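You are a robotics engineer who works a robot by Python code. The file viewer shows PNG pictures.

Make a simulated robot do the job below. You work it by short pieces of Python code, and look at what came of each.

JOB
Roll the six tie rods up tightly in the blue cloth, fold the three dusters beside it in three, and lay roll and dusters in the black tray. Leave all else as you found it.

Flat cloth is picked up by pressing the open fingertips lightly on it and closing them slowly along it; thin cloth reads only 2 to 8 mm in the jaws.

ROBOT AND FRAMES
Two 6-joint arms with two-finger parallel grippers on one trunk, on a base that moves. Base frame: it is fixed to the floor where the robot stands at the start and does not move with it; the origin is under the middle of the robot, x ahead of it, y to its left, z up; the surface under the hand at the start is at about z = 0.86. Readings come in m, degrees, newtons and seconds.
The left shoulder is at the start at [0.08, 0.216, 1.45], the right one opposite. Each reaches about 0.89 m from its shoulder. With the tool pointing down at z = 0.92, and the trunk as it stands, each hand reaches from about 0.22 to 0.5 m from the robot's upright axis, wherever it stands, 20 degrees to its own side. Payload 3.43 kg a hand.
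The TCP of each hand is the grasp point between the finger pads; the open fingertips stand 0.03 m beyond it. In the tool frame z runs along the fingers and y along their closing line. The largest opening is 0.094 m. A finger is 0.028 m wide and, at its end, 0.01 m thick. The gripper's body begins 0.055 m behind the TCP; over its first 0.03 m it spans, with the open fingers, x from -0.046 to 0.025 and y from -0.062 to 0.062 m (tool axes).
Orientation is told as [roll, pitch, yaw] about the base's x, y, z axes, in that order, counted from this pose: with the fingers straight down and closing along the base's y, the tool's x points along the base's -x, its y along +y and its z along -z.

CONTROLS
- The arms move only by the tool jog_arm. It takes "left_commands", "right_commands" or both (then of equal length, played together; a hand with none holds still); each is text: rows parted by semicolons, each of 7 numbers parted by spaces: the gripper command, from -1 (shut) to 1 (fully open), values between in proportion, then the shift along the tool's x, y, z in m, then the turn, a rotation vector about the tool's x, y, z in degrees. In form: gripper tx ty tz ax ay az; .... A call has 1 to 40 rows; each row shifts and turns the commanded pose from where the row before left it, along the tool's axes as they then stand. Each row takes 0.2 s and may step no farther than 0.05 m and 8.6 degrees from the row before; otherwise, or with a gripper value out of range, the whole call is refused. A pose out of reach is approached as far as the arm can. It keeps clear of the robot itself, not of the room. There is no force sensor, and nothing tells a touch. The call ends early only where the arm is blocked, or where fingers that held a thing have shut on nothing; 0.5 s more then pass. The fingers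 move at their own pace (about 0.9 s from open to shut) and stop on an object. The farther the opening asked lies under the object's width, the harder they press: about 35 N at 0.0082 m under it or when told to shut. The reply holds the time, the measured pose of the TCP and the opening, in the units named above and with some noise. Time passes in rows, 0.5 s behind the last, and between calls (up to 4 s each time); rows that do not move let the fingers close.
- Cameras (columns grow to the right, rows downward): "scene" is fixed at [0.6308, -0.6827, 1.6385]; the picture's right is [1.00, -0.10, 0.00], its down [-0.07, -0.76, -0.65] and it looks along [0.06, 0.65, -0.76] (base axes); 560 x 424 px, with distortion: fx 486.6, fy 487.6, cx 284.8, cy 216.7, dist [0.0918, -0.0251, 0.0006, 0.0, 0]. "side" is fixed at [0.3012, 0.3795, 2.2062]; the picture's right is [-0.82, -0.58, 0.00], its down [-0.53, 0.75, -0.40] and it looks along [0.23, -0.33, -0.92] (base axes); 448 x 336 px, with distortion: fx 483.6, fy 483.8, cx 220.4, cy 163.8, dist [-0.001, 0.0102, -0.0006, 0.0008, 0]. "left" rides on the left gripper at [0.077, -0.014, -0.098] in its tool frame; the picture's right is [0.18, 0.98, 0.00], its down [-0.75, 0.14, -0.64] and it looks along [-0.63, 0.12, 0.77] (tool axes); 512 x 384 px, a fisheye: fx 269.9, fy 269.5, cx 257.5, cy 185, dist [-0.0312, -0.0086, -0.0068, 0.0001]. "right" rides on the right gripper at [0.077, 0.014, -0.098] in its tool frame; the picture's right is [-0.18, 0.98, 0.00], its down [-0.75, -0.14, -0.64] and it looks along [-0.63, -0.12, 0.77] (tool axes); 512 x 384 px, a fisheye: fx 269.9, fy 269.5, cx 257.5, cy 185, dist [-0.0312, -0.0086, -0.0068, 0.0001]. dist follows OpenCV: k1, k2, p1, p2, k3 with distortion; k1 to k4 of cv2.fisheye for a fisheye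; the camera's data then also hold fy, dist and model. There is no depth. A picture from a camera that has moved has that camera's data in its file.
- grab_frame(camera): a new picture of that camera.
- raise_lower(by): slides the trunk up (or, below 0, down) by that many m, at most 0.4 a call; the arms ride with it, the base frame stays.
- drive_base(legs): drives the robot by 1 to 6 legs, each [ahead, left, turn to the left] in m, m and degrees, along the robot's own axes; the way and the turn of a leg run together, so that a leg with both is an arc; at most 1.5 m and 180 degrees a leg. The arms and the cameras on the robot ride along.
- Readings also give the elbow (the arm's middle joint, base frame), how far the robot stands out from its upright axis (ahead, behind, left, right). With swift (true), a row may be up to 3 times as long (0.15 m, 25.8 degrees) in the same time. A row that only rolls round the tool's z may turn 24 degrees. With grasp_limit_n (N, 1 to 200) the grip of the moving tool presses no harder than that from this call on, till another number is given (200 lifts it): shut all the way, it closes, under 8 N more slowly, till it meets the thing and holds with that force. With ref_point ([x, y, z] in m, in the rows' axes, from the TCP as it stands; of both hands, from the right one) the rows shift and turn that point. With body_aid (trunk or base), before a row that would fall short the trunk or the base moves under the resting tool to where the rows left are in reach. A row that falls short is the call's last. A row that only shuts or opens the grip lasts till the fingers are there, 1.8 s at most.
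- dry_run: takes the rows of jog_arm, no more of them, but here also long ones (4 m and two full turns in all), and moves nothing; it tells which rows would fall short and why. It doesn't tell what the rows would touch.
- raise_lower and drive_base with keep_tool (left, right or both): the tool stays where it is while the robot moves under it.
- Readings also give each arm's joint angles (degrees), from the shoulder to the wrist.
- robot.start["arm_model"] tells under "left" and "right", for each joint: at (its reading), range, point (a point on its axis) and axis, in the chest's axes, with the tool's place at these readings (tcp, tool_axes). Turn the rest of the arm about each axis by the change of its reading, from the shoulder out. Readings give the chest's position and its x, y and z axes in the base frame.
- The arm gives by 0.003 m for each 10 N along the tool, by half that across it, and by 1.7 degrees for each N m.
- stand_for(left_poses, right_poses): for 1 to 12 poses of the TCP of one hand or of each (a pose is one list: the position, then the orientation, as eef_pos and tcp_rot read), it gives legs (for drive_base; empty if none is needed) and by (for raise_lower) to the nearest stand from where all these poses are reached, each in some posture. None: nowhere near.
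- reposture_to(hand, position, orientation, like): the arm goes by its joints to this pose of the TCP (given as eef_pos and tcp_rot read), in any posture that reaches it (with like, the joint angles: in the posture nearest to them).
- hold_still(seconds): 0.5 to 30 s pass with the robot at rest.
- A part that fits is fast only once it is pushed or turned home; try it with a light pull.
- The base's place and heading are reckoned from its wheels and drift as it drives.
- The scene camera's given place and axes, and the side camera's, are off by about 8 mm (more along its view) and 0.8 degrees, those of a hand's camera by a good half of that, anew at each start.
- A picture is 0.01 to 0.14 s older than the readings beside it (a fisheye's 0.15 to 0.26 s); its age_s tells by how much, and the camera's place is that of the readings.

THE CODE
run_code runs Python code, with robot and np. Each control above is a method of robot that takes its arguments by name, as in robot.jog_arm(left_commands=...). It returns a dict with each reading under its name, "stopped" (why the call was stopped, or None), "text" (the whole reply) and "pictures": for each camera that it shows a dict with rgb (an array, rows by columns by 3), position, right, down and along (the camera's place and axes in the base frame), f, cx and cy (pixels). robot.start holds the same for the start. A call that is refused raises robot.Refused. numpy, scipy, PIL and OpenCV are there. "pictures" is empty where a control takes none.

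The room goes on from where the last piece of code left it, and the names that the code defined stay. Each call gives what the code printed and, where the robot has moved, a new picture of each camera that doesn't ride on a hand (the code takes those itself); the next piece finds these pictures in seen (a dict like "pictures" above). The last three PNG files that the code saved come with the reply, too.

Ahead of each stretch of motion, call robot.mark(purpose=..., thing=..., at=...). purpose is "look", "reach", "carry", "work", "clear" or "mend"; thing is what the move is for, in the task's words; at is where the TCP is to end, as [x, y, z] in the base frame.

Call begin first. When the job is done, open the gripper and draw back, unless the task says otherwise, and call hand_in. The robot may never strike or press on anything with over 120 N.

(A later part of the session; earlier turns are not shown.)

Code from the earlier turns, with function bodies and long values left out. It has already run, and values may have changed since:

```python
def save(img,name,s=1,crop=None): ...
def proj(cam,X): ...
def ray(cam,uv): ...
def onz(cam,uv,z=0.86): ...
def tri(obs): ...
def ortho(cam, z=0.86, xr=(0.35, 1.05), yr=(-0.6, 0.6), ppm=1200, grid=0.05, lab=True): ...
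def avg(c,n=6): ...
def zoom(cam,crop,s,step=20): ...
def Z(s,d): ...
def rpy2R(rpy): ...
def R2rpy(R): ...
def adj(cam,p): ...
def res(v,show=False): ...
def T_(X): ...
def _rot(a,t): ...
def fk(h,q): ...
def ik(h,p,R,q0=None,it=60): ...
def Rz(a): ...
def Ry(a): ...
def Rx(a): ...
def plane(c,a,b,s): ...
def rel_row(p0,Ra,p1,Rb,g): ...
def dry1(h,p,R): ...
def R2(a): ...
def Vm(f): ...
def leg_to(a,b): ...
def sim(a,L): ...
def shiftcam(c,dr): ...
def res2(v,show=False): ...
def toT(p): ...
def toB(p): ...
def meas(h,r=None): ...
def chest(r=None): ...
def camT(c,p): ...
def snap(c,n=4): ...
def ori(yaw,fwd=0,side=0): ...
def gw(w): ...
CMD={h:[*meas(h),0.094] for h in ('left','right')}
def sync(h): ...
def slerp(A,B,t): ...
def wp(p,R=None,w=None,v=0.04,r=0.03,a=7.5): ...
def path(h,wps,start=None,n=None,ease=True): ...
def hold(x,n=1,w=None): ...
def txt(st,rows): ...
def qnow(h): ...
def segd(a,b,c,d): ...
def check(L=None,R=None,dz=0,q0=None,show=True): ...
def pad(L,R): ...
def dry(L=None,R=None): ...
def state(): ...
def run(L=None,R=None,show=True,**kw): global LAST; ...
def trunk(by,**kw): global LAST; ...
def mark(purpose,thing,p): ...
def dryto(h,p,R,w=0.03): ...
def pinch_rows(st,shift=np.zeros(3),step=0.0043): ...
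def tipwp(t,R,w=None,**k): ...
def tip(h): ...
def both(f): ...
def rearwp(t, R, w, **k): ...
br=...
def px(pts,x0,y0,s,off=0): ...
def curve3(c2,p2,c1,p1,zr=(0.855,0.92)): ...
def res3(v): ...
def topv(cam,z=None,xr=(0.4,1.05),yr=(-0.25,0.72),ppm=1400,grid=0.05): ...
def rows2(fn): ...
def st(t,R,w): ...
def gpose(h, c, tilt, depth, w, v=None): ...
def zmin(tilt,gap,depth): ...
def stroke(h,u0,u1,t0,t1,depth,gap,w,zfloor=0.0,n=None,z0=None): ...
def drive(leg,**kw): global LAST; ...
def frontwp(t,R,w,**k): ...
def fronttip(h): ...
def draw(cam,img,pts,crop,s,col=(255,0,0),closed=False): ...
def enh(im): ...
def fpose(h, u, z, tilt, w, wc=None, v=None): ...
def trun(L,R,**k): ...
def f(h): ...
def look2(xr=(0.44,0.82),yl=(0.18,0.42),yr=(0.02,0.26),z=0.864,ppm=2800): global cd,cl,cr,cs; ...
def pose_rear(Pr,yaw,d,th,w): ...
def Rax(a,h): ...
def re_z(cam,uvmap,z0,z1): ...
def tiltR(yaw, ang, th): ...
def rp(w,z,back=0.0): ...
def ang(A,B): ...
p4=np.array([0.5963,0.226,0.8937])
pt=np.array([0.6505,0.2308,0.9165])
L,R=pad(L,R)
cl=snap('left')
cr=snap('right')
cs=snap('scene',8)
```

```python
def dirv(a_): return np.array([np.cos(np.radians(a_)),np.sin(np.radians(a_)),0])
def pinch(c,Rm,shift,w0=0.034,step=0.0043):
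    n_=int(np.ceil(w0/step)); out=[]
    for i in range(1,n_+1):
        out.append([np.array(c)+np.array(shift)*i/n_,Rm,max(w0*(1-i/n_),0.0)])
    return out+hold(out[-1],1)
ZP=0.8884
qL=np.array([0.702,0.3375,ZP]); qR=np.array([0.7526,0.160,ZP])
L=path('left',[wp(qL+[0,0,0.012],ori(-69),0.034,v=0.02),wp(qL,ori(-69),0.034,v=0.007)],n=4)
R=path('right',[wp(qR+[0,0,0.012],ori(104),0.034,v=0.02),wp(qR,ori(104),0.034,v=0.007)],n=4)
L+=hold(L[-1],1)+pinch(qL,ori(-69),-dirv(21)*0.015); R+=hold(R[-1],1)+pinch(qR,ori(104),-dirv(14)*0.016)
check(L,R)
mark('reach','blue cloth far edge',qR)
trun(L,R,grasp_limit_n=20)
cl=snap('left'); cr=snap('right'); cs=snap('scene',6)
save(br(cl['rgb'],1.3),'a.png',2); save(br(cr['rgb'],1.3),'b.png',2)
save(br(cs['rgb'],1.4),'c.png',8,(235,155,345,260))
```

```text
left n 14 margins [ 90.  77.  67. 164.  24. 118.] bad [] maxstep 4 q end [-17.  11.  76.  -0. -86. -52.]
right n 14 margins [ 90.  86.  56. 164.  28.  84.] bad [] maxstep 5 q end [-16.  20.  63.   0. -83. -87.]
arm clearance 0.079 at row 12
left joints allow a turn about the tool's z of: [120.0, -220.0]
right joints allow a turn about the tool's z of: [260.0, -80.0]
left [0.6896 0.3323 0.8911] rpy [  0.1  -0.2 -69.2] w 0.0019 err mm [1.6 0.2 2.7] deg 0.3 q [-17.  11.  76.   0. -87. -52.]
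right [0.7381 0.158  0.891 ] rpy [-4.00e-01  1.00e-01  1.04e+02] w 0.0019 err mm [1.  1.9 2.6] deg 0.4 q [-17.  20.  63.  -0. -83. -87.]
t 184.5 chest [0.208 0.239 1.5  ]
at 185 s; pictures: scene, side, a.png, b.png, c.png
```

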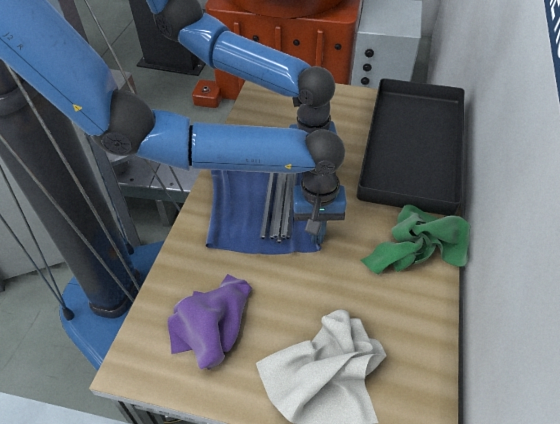

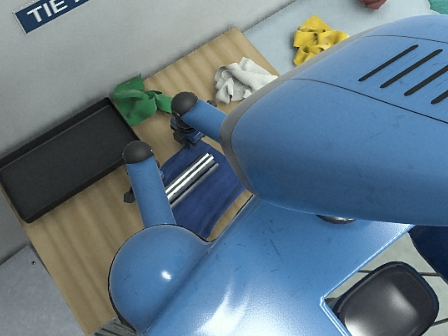

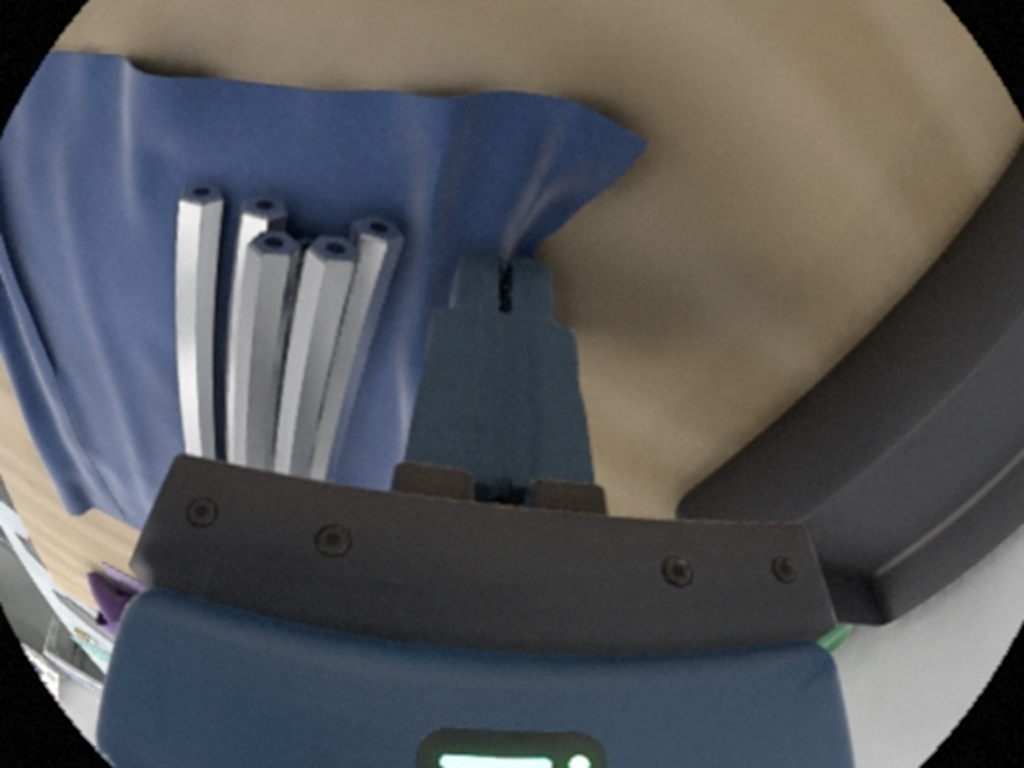

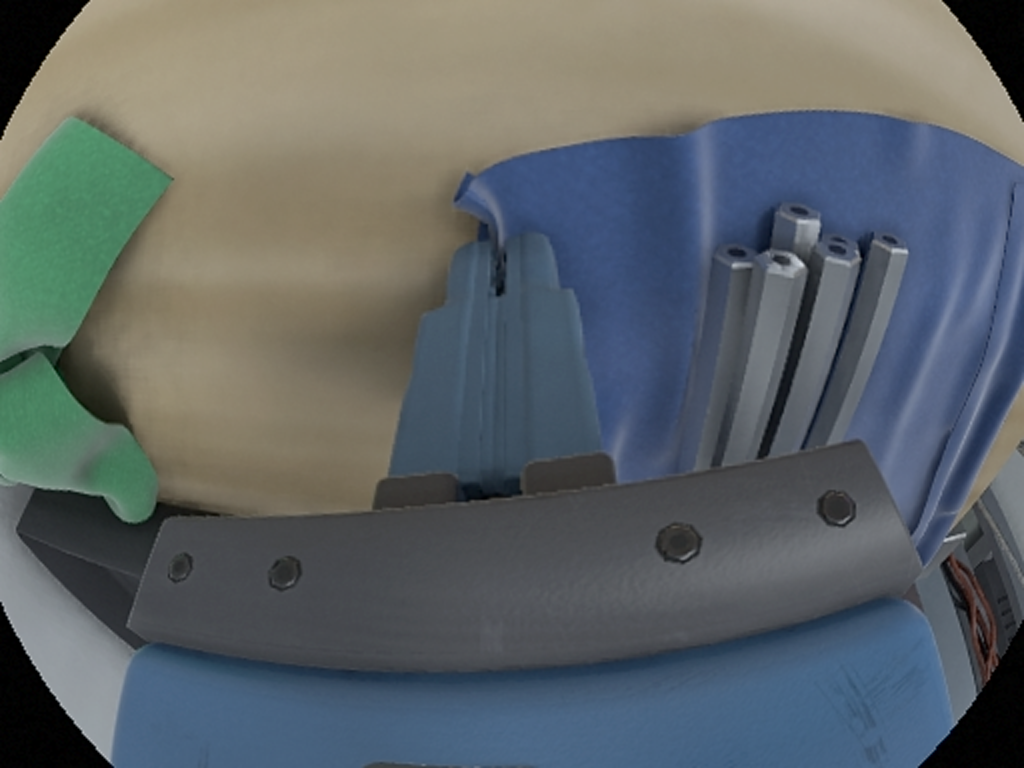

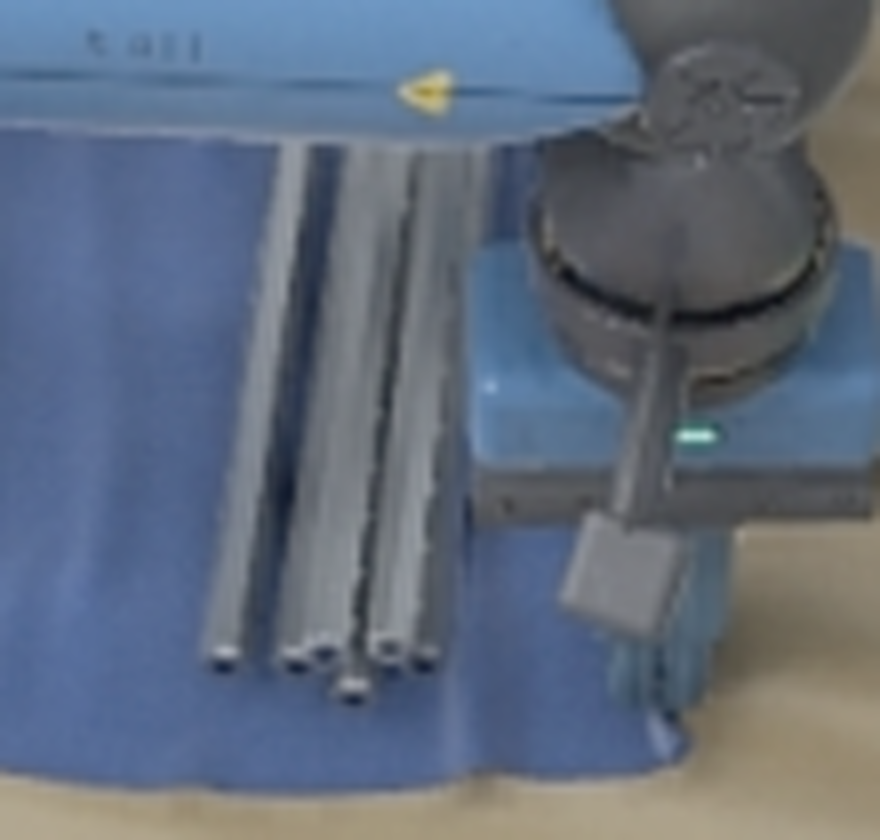

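```python
AG=9.5; fa=dirv(AG); aa=dirv(AG+90)
O2=np.array([0.6834,0.1407,0.861])   # rod 2 centre line, right end, cloth level
def P(f_,a_,z_): return O2+fa*f_*1e-3+aa*a_*1e-3+np.array([0,0,z_*1e-3])
def FA(p_): d_=np.array(p_)-O2; return np.round([d_@fa*1e3,d_@aa*1e3,d_[2]*1e3],1)
print(FA(tip('left')),FA(tip('right')))
aL=FA(tip('left'))[1]+2; aR=FA(tip('right'))[1]-2
ptsL=[(37,5),(33,17),(24,28),(12,33),(1,33),(-6,30.5),(-9,28.5)]
ptsR=[(55,7),(48,25),(34,42),(15,49),(-5,47),(-19,38),(-26,29)]
L=[];R=[]
for i,(a_,b_) in enumerate(zip(ptsL,ptsR)):
    t_=(i+1)/7
    yl=-69+(-80.5+69)*t_; yr=104+(99.5-104)*t_
    L.append([P(a_[0],aL,a_[1]+30),ori(yl),0.0]); R.append([P(b_[0],aR,b_[1]+30),ori(yr),0.0])
check(L,R)
mark('work','blue cloth flap',R[-1][0])
trun(L,R)
cl=snap('left'); cr=snap('right'); cs=snap('scene',6)
save(br(cl['rgb'],1.3),'a.png',2); save(br(cr['rgb'],1.3),'b.png',2)
save(br(cs['rgb'],1.4),'c.png',8,(235,155,345,260))
```

```text
[3.780e+01 1.879e+02 1.000e-01] [57.  8.  0.]
left n 7 margins [ 87.  69.  57. 164.  21. 111.] bad [] maxstep 4 q end [-20.   3.  90.   0. -94. -61.]
right n 7 margins [ 89.  71.  58. 164.  19.  85.] bad [] maxstep 7 q end [-18.   5.  89.   0. -94. -82.]
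arm clearance 0.081 at row 4
left joints allow a turn about the tool's z of: [110.0, -230.0]
right joints allow a turn about the tool's z of: [250.0, -90.0]
left [0.6434 0.3267 0.9187] rpy [ -0.1   0.  -80.5] w 0.0019 err mm [ 0.2  0.2 -0.8] deg 0.1 q [-20.   3.  91.   0. -94. -61.]
right [0.6561 0.1432 0.92  ] rpy [  0.1   0.1 100. ] w 0.0019 err mm [-0.7  0.9  0. ] deg 0.5 q [-18.   5.  89.  -0. -94. -82.]
t 186.4 chest [0.21  0.239 1.5  ]
at 186 s; pictures: scene, side, a.png, b.png, c.png
```

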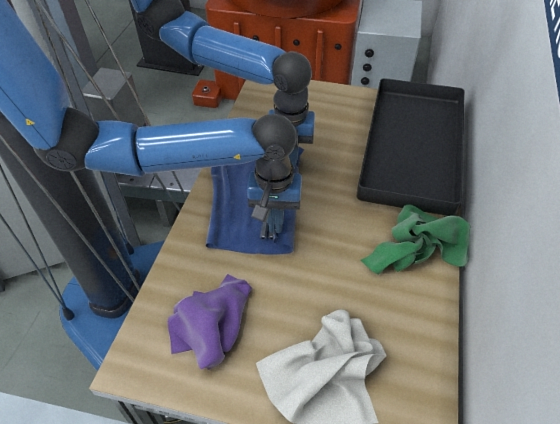

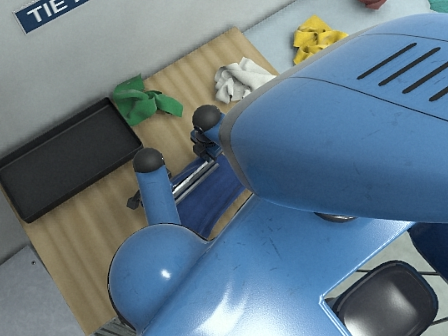

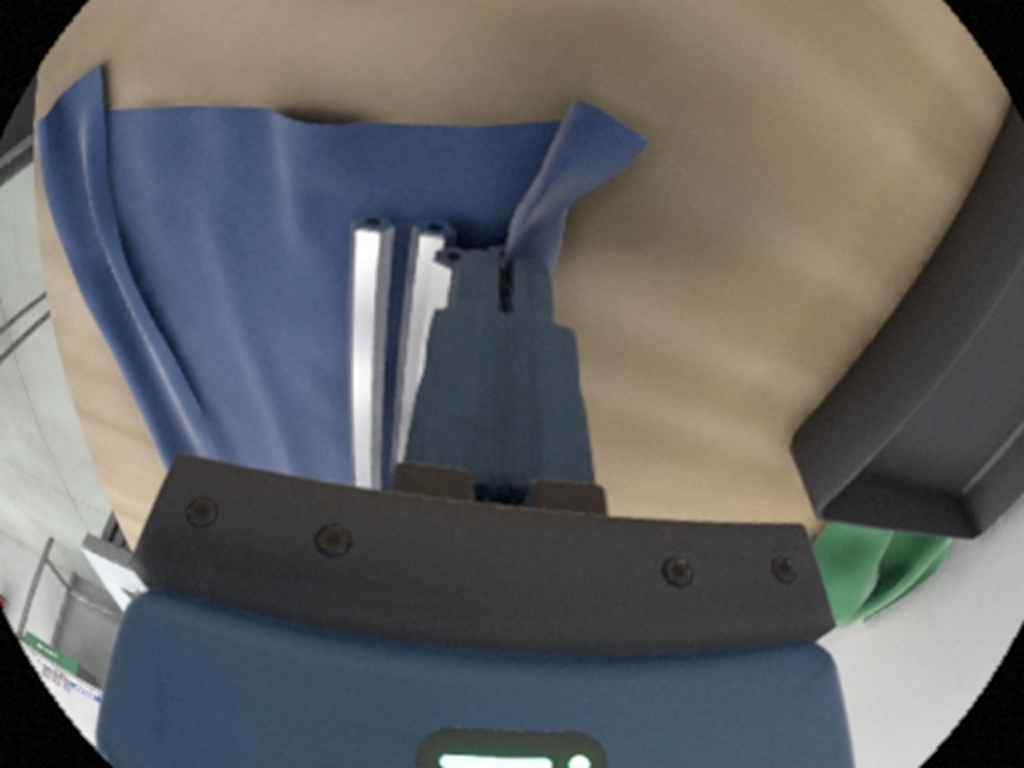

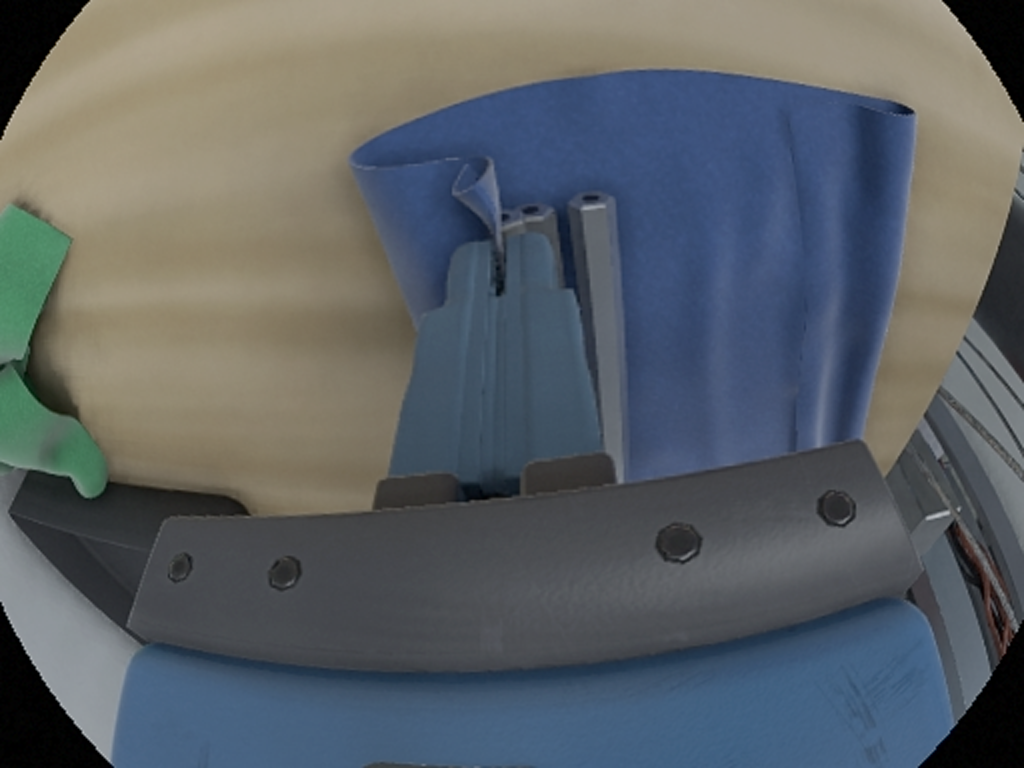

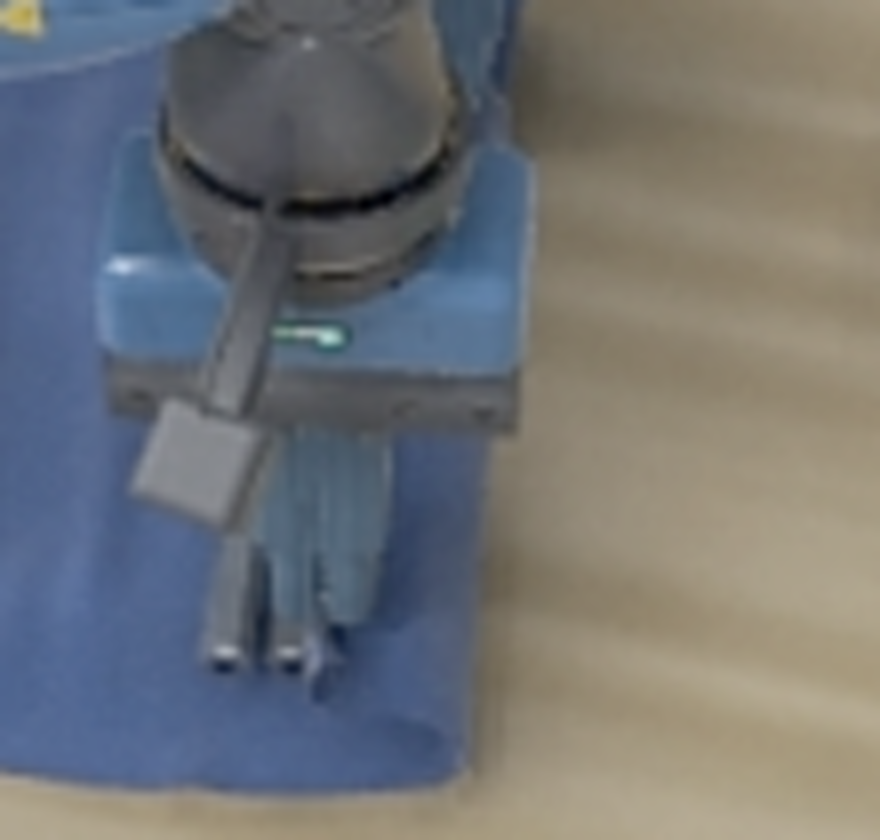

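```python
L=[];R=[]
for i in range(1,6):
    t_=i/5
    L.append([P(-9-28*t_,aL-1*t_,28.5+30),ori(-80.5+3*t_),0.0]); R.append([P(-26-13*t_,aR,29-2*t_+30),ori(99.5+2*t_),0.0])
trun(L,R)
cl=snap('left'); cr=snap('right'); cs=snap('scene',6)
save(br(cl['rgb'],1.3),'a.png',3,(100,20,420,260)); save(br(cr['rgb'],1.3),'b.png',3,(100,20,420,260))
save(br(cs['rgb'],1.4),'c.png',8,(225,155,335,260))
```

```text
left joints allow a turn about the tool's z of: [110.0, -220.0]
right joints allow a turn about the tool's z of: [250.0, -80.0]
left [0.6158 0.3214 0.9193] rpy [  0.2  -0.1 -77.8] w 0.0019 err mm [ 0.1  0.5 -0.2] deg 0.4 q [-22.  -1.  95.  -0. -94. -56.]
right [0.6435 0.1409 0.9183] rpy [-1.000e-01  1.000e-01  1.015e+02] w 0.0019 err mm [-0.4  0.7  0.3] deg 0.1 q [-18.   3.  91.  -0. -94. -83.]
t 187.9 chest [0.209 0.239 1.5  ]
at 188 s; pictures: scene, side, a.png, b.png, c.png
```

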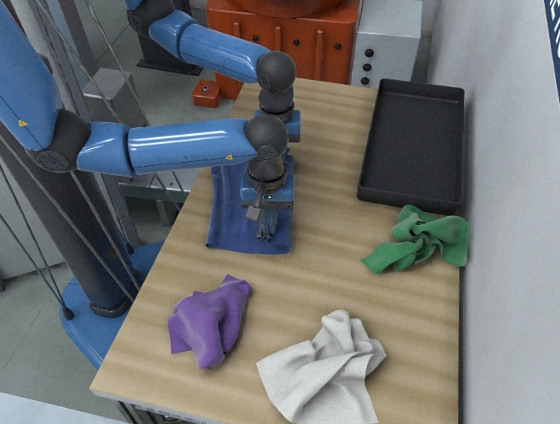

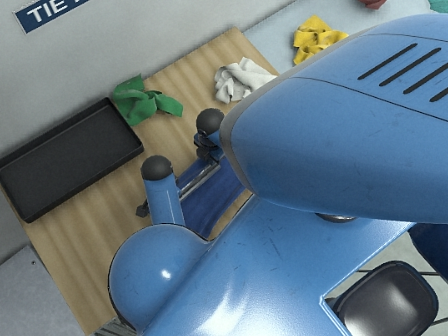

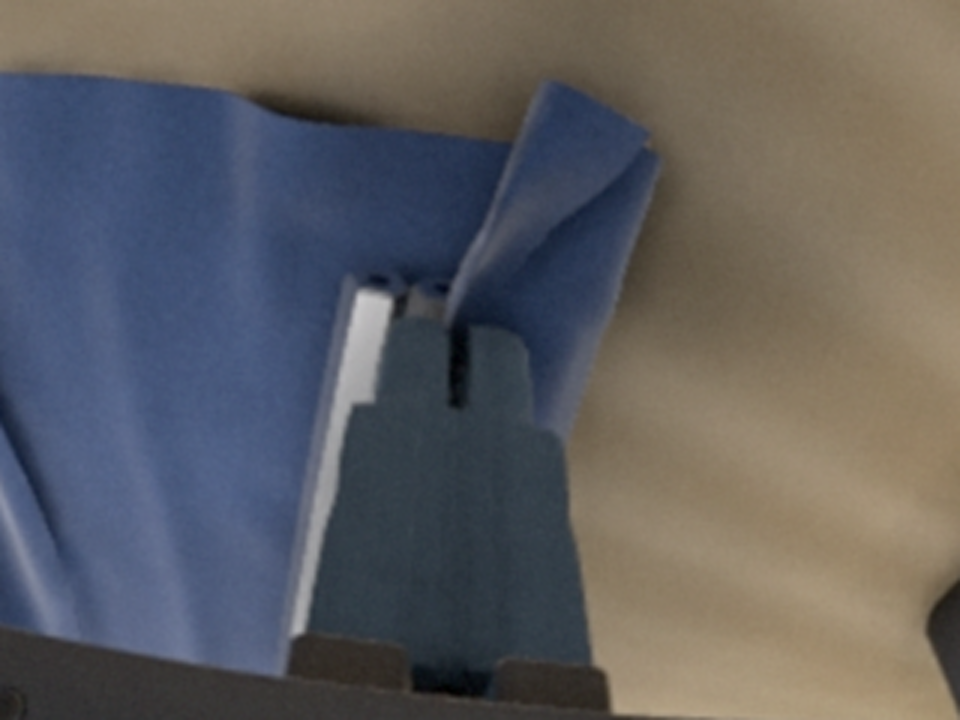

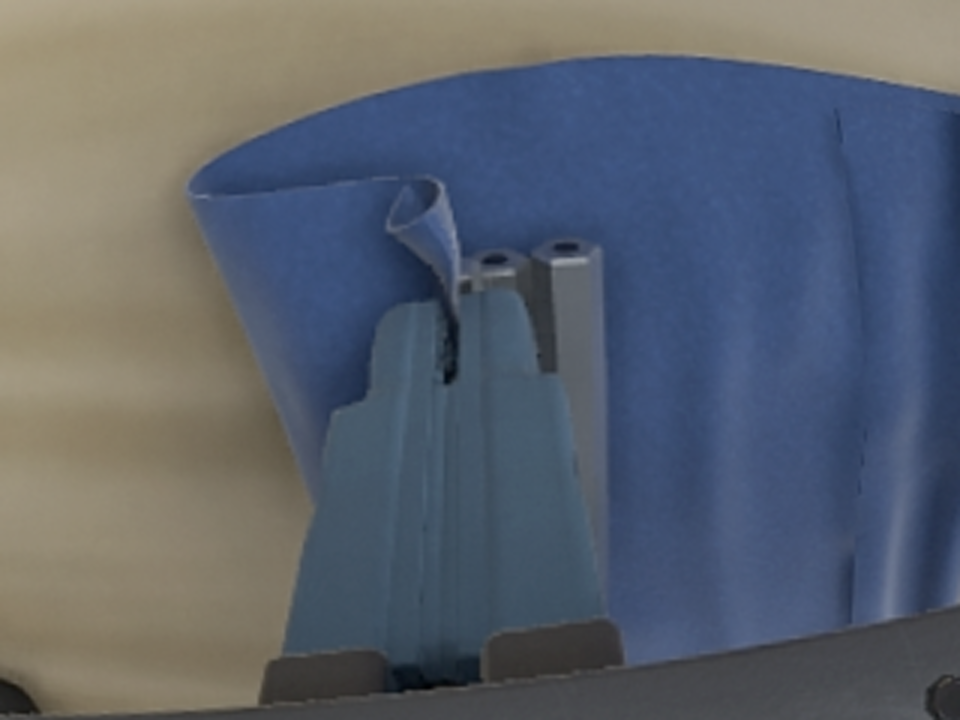

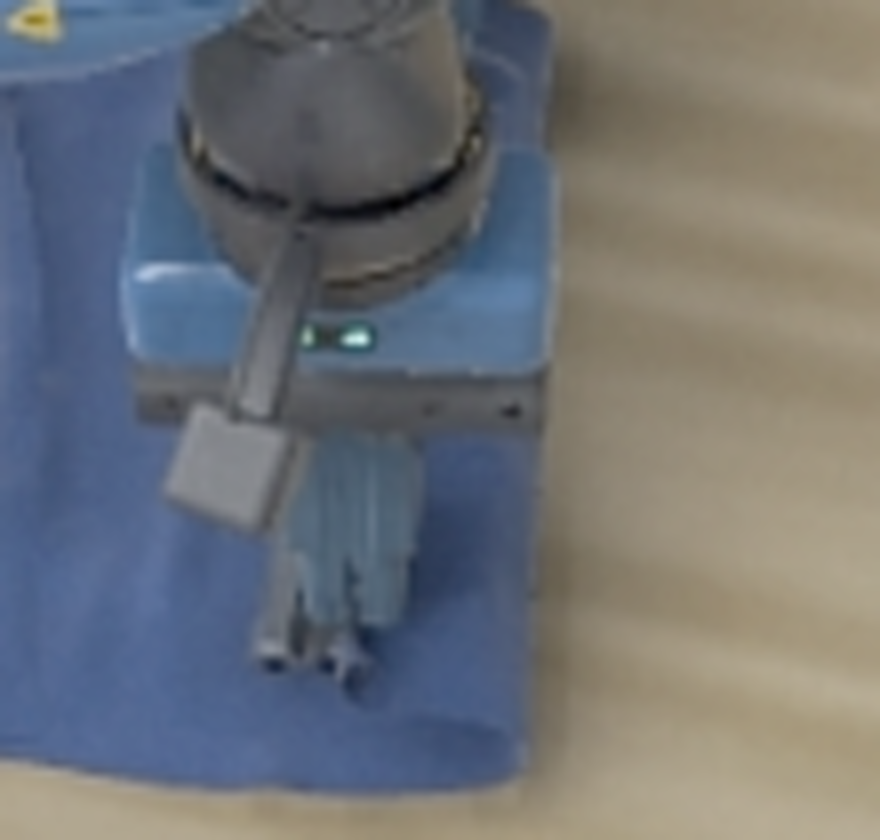

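```python
L=hold(CMD['left'],2,0.013); R=hold(CMD['right'],2,0.013)
L+=path('left',[wp(P(-56,aL-1,27+30),ori(-77.5),0.013,v=0.01),wp(P(-75,aL-1,44+30),ori(-77.5),0.02,v=0.025),wp([0.495,0.305,0.935],ori(-76),0.034,v=0.035)],start=L[-1],n=7)
R+=path('right',[wp(P(-56,aR,25+30),ori(101.5),0.013,v=0.01),wp(P(-75,aR,44+30),ori(101.5),0.02,v=0.025),wp([0.537,0.130,0.935],ori(101),0.034,v=0.035)],start=R[-1],n=7)
check(L,R)
mark('reach','blue cloth near end',[0.495,0.305,0.89])
trun(L,R,grasp_limit_n=40)
cl=snap('left'); cr=snap('right'); cs=snap('scene',6); cd=snap('side',6)
save(br(cl['rgb'],1.3),'a.png',2); save(br(cr['rgb'],1.3),'b.png',2)
save(br(cs['rgb'],1.4),'c.png',7,(190,140,320,265))
```

```text
left n 9 margins [ 71.  50.  34. 164.  18. 117.] bad [] maxstep 5 q end [-36. -16. 113.   0. -96. -40.]
right n 9 margins [ 84.  52.  36. 164.  18.  89.] bad [] maxstep 5 q end [-23. -14. 111.   0. -97. -78.]
arm clearance 0.076 at row 8
left joints allow a turn about the tool's z of: [130.0, -210.0]
right joints allow a turn about the tool's z of: [250.0, -90.0]
left [0.4955 0.3055 0.9351] rpy [ -0.3   0.1 -76. ] w 0.0346 err mm [0.5 0.5 0.1] deg 0.3 q [-36. -16. 112.   0. -97. -40.]
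right [0.537  0.1304 0.9351] rpy [  0.2   0.2 101.3] w 0.0342 err mm [-0.   0.4  0.1] deg 0.4 q [-24. -14. 111.  -0. -97. -78.]
t 190.9 chest [0.21  0.239 1.5  ]
at 191 s; pictures: scene, side, a.png, b.png, c.png
```

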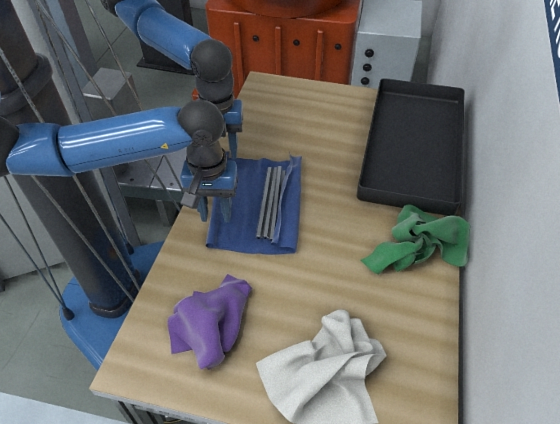

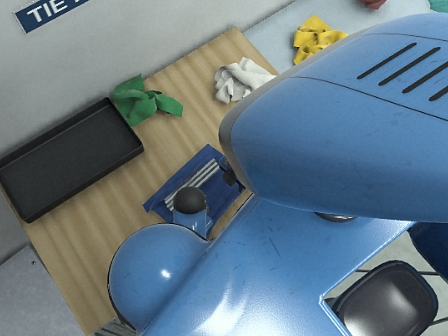

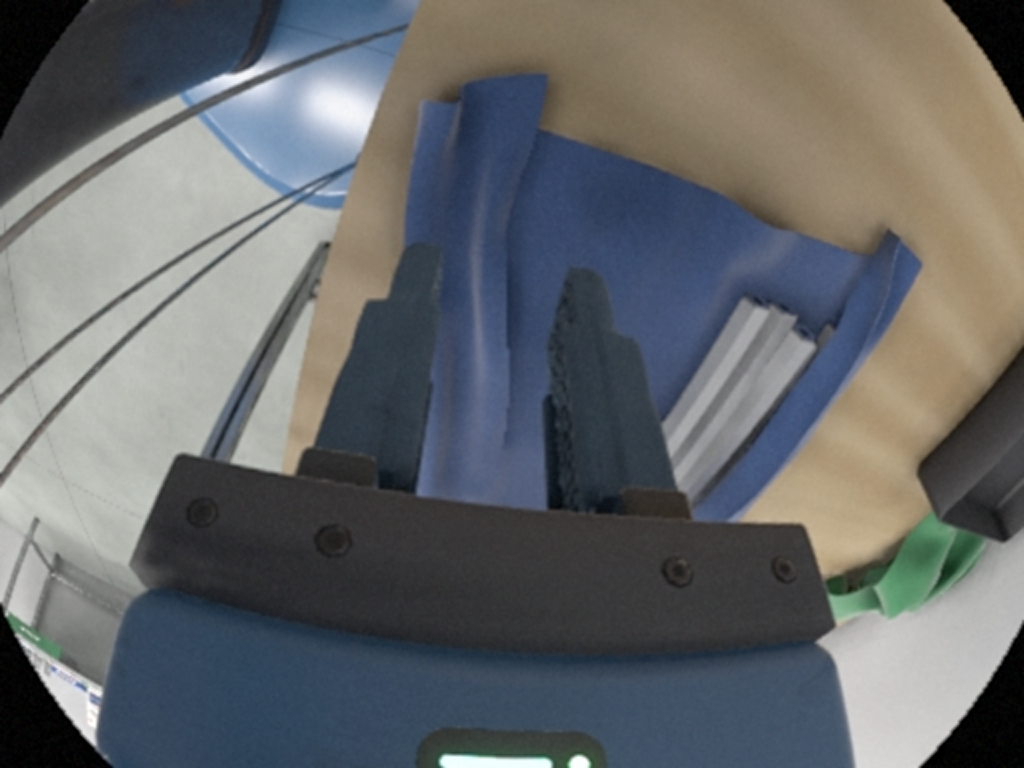

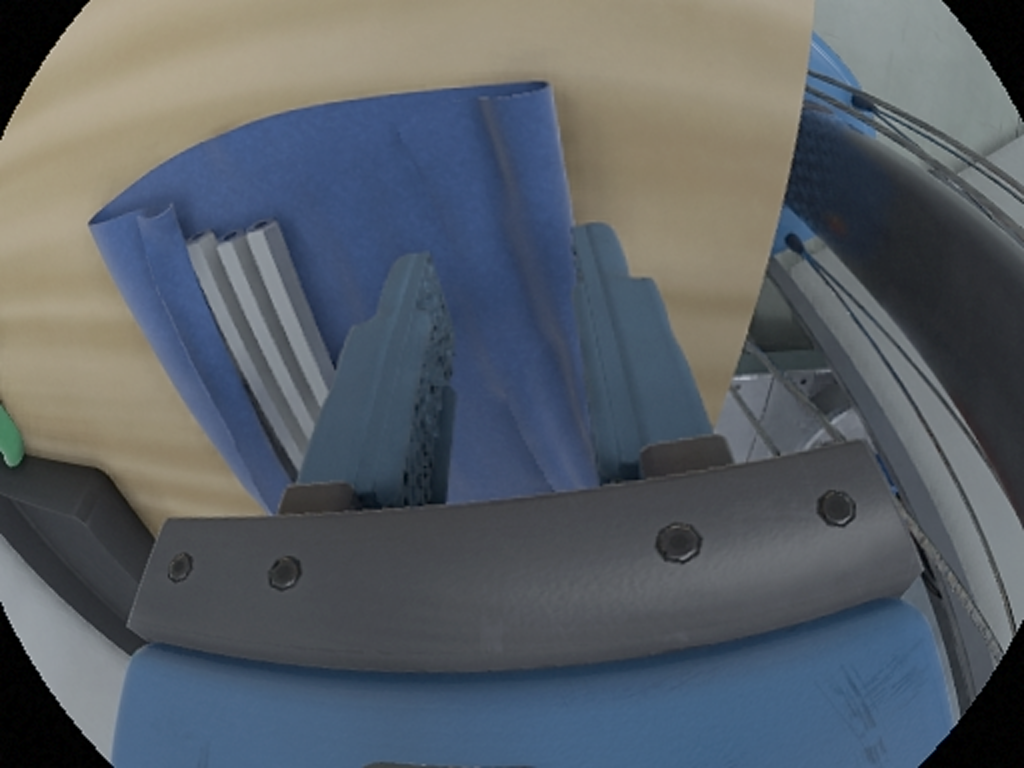

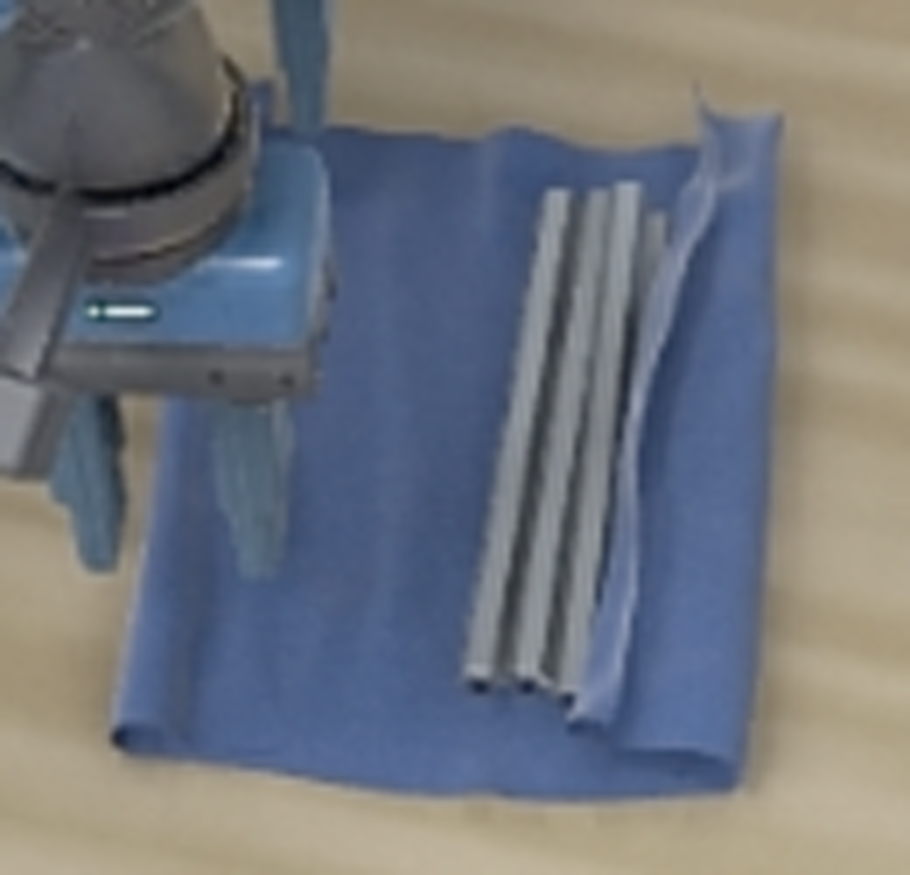

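```python
cs=snap('scene',12); cr=snap('right',8); cl=snap('left',8); cd=snap('side',8)
save(br(zoom(cr,(30,80,190,260),5),1.4),'a.png'); save(br(zoom(cl,(320,100,470,270),5),1.4),'b.png')
save(br(topv(cd,0.873,(0.56,0.76),(0.07,0.42),2800,0.01),1.4),'c.png')
```

```text
at 191 s; pictures: a.png, b.png, c.png
```

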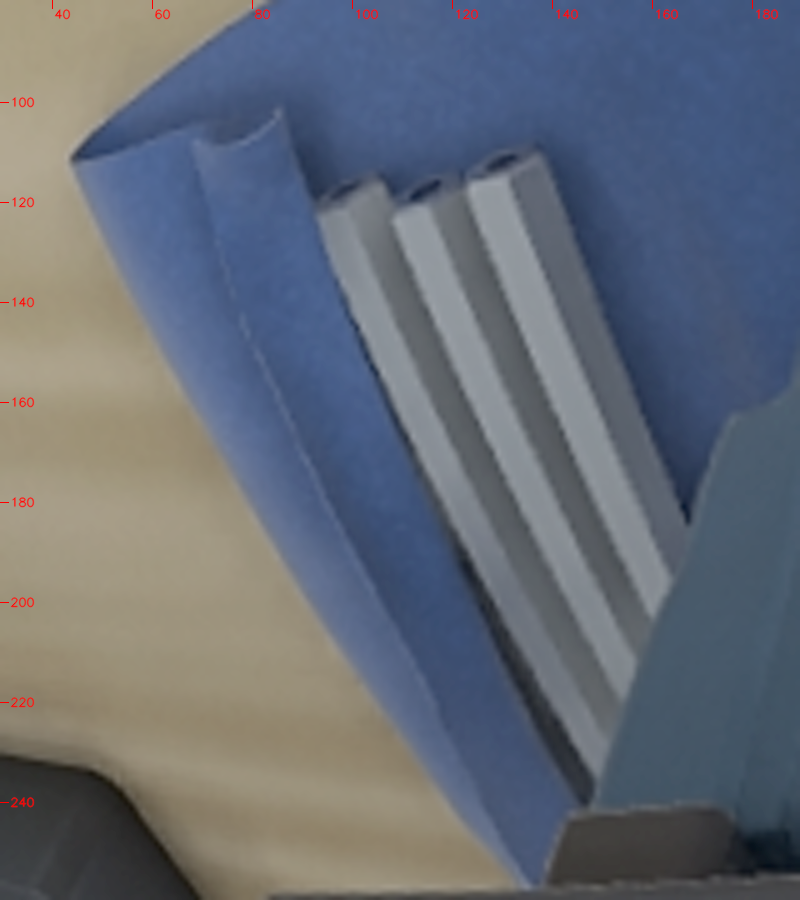

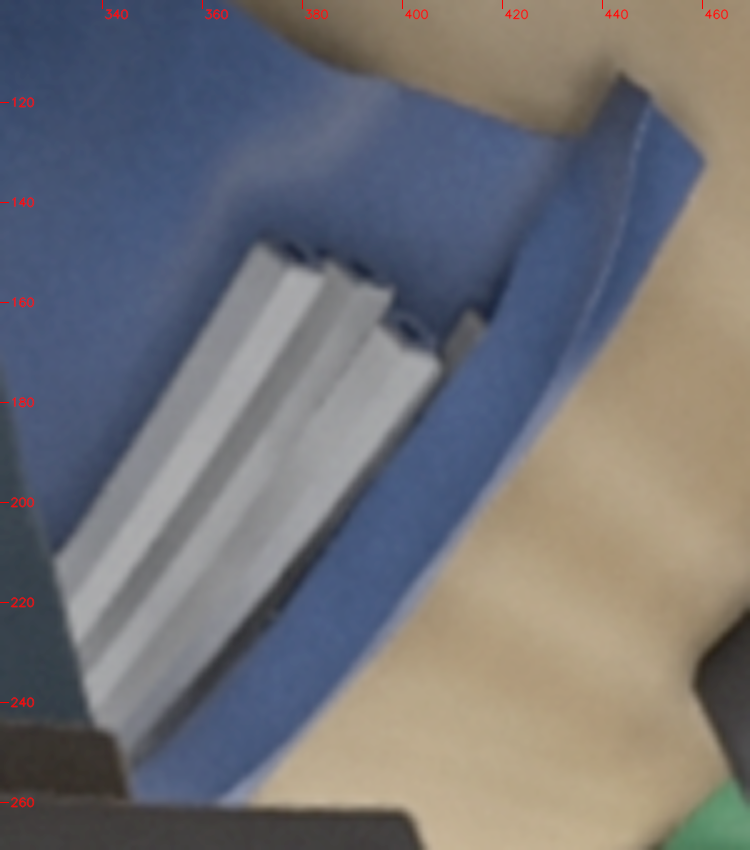

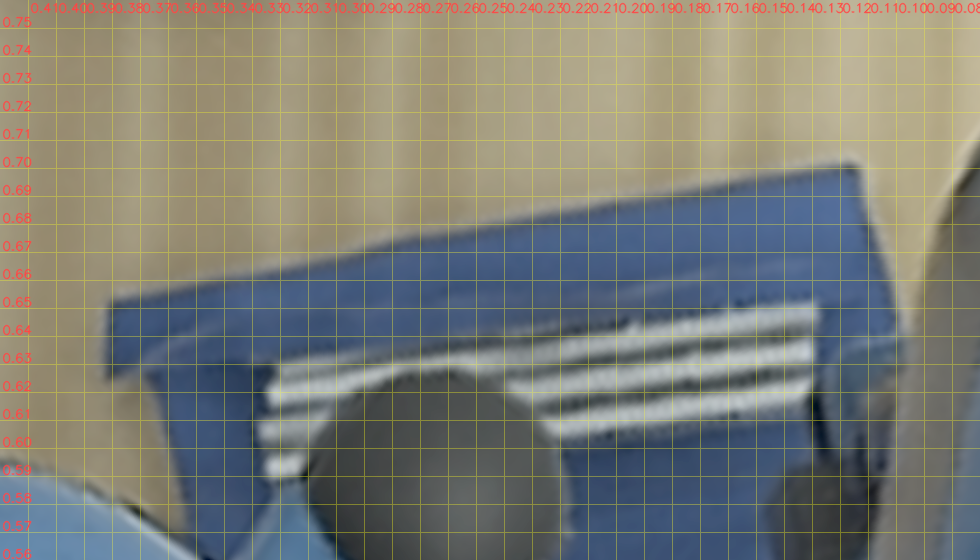

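```python
c4=np.array([0.6174,0.1647,0.0]); f8=dirv(8.3); f1=dirv(1.5)
c4b=c4-dirv(5)*0.022
R=path('right',[wp(c4-f8*0.016+[0,0,0.914],ori(98.3),0.021,v=0.03),wp(c4-f8*0.016+[0,0,0.9016],ori(98.3),0.021,v=0.007)])
R+=hold(R[-1],1)
R+=path('right',[wp(c4b-f1*0.016+[0,0,0.9016],ori(91.5),0.021,v=0.008)],start=R[-1])
R+=path('right',[wp(c4b-f1*0.014+[0,0,0.909],ori(91.5),0.021,v=0.008),wp(c4b+[0,0,0.910],ori(91.5),0.021,v=0.012)],start=R[-1])
L=path('left',[wp([0.56,0.345,0.945],ori(-80),0.034,v=0.02)])
L,R=pad(L,R)
check(L,R)
mark('mend','tie rod',c4b+[0,0,0.8927])
run(L,R,grasp_limit_n=35)
cl=snap('left'); cr=snap('right'); cs=snap('scene',6); cd=snap('side',6)
save(br(cl['rgb'],1.3),'a.png',3,(170,40,450,260)); save(br(cr['rgb'],1.3),'b.png',3,(30,20,350,260))
save(br(topv(cr,0.873,(0.56,0.72),(0.10,0.30),4800,0.01),1.3),'c.png')
```

```text
left n 14 margins [ 73.  50.  35. 164.  16. 114.] bad [] maxstep 5 q end [-22. -10. 109.  -0. -99. -58.]
right n 14 margins [ 81.  54.  39. 164.  19.  95.] bad [] maxstep 6 q end [-24.  -3.  96.   0. -93. -67.]
arm clearance 0.076 at row 0
left joints allow a turn about the tool's z of: [110.0, -230.0]
right joints allow a turn about the tool's z of: [240.0, -100.0]
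left [0.5602 0.3451 0.9443] rpy [ -0.1   0.  -80. ] w 0.0346 err mm [ 0.2  0.1 -0.7] deg 0.1 q [-22. -10. 109.   0. -99. -58.]
right [0.5947 0.1634 0.9097] rpy [ 0.1  0.1 91.7] w 0.0213 err mm [-0.8  0.7 -0.3] deg 0.2 q [-25.  -3.  96.  -0. -93. -67.]
t 194.2 chest [0.21  0.239 1.5  ]
at 194 s; pictures: scene, side, a.png, b.png, c.png
```

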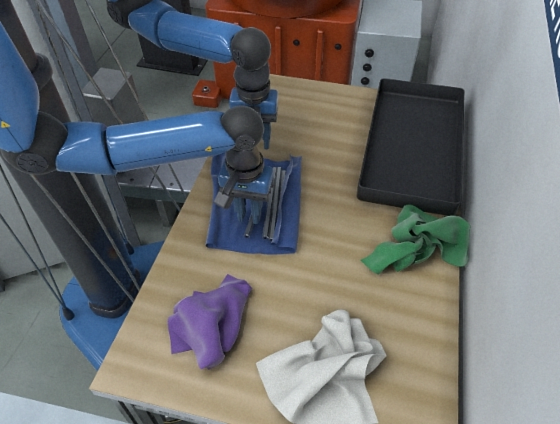

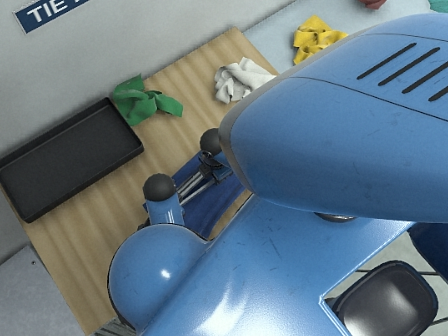

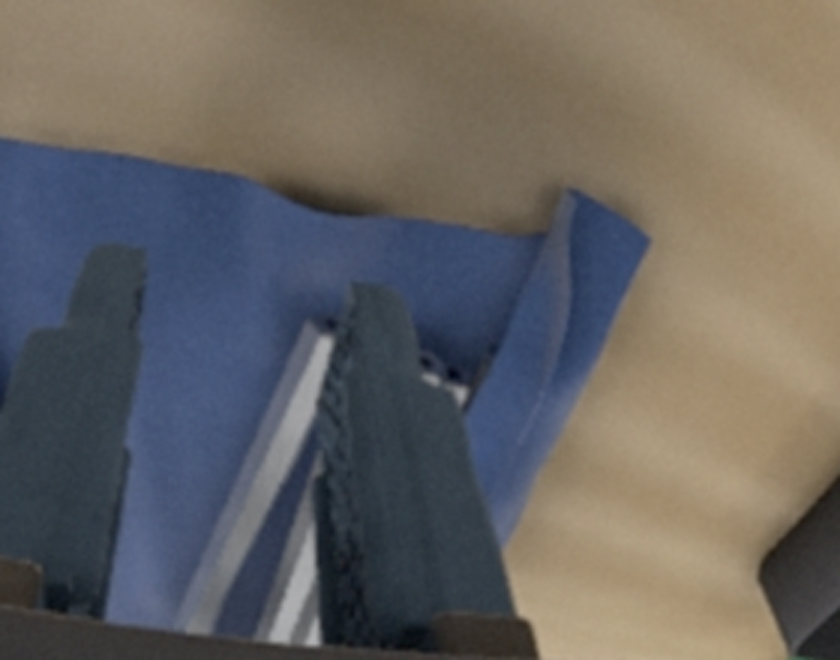

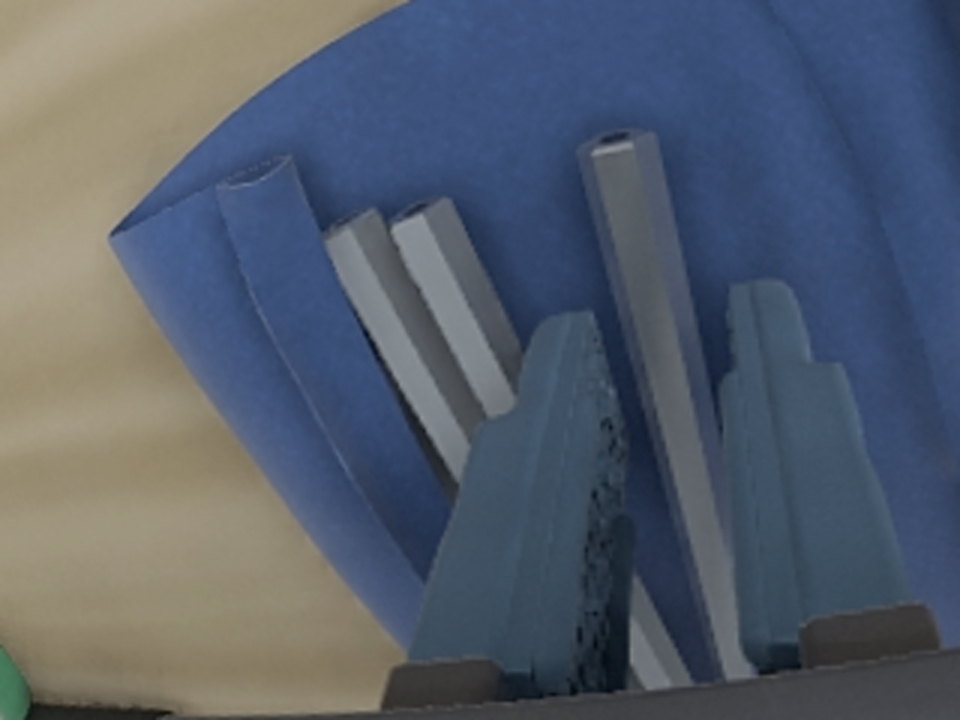

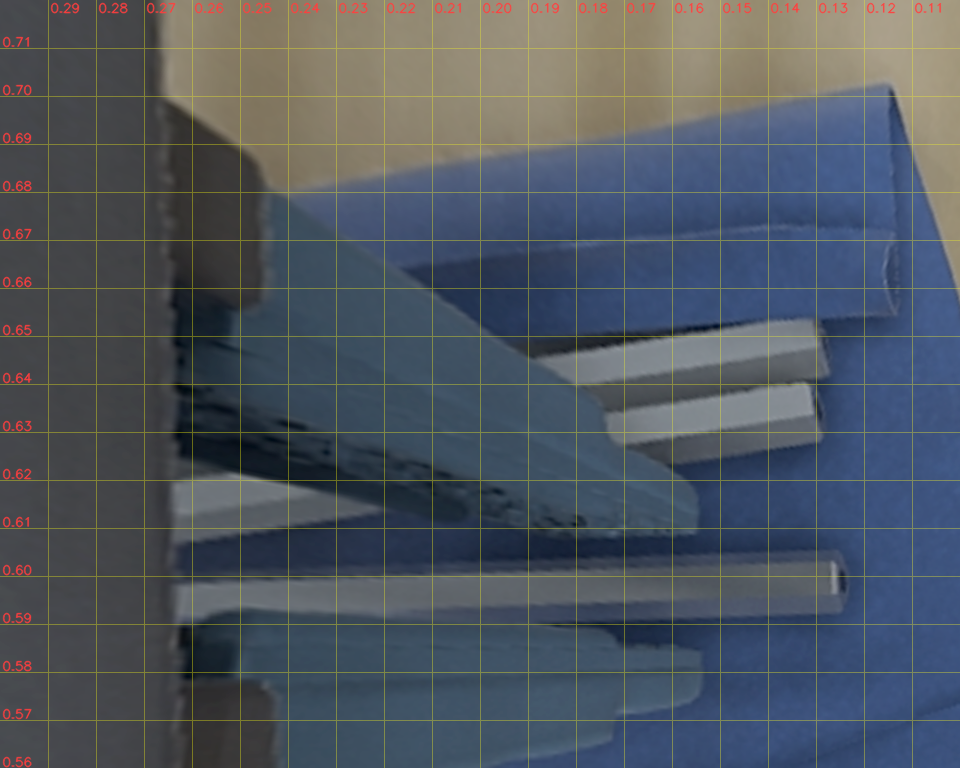

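```python
cr_a=cr; cl_a=cl
pX=np.array([0.5990,0.149,0.8927])
R=path('right',[wp(pX+[0,0,0.012],ori(92),0.021,v=0.014),wp(pX,ori(92),0.021,v=0.008)])
R+=hold(R[-1],3,0.0)
R+=path('right',[wp(pX+[-0.001,0,0.02],ori(92),0.0,v=0.012),wp([0.64,0.140,0.950],ori(96),0.0,v=0.03),wp([0.705,0.135,0.950],ori(98),0.0,v=0.03)],start=R[-1])
check(None,R)
mark('carry','tie rod',R[-1][0])
run(None,R,grasp_limit_n=30)
cl=snap('left'); cr=snap('right',6); cs=snap('scene',8); cd=snap('side',6)
save(br(cr['rgb'],1.3),'a.png',3,(200,60,480,260))
save(br(cs['rgb'],1.4),'b.png',9,(245,145,335,260))
save(br(topv(cd,0.880,(0.56,0.74),(0.09,0.41),3000,0.02),1.4),'c.png')
```

```text
left n 14 margins [ 85.  56.  38. 164.  16. 114.] bad [] maxstep 0 q end [-22. -10. 109.   0. -99. -58.]
right n 14 margins [ 83.  63.  50. 164.  16.  89.] bad [] maxstep 5 q end [-15.  12.  85.   0. -97. -83.]
arm clearance 0.091 at row 0
right joints allow a turn about the tool's z of: [250.0, -90.0]
left [0.5603 0.3451 0.9443] rpy [ -0.1   0.  -80. ] w 0.0346 err mm [ 0.3  0.1 -0.7] deg 0.1 q [-22. -10. 109.   0. -99. -58.]
right [0.705  0.1362 0.9495] rpy [-0.1  0.2 98.2] w 0.0125 err mm [-0.   1.2 -0.5] deg 0.3 q [-15.  12.  85.  -0. -97. -83.]
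t 198.4 chest [0.21  0.239 1.5  ]
at 198 s; pictures: scene, side, a.png, b.png, c.png
```

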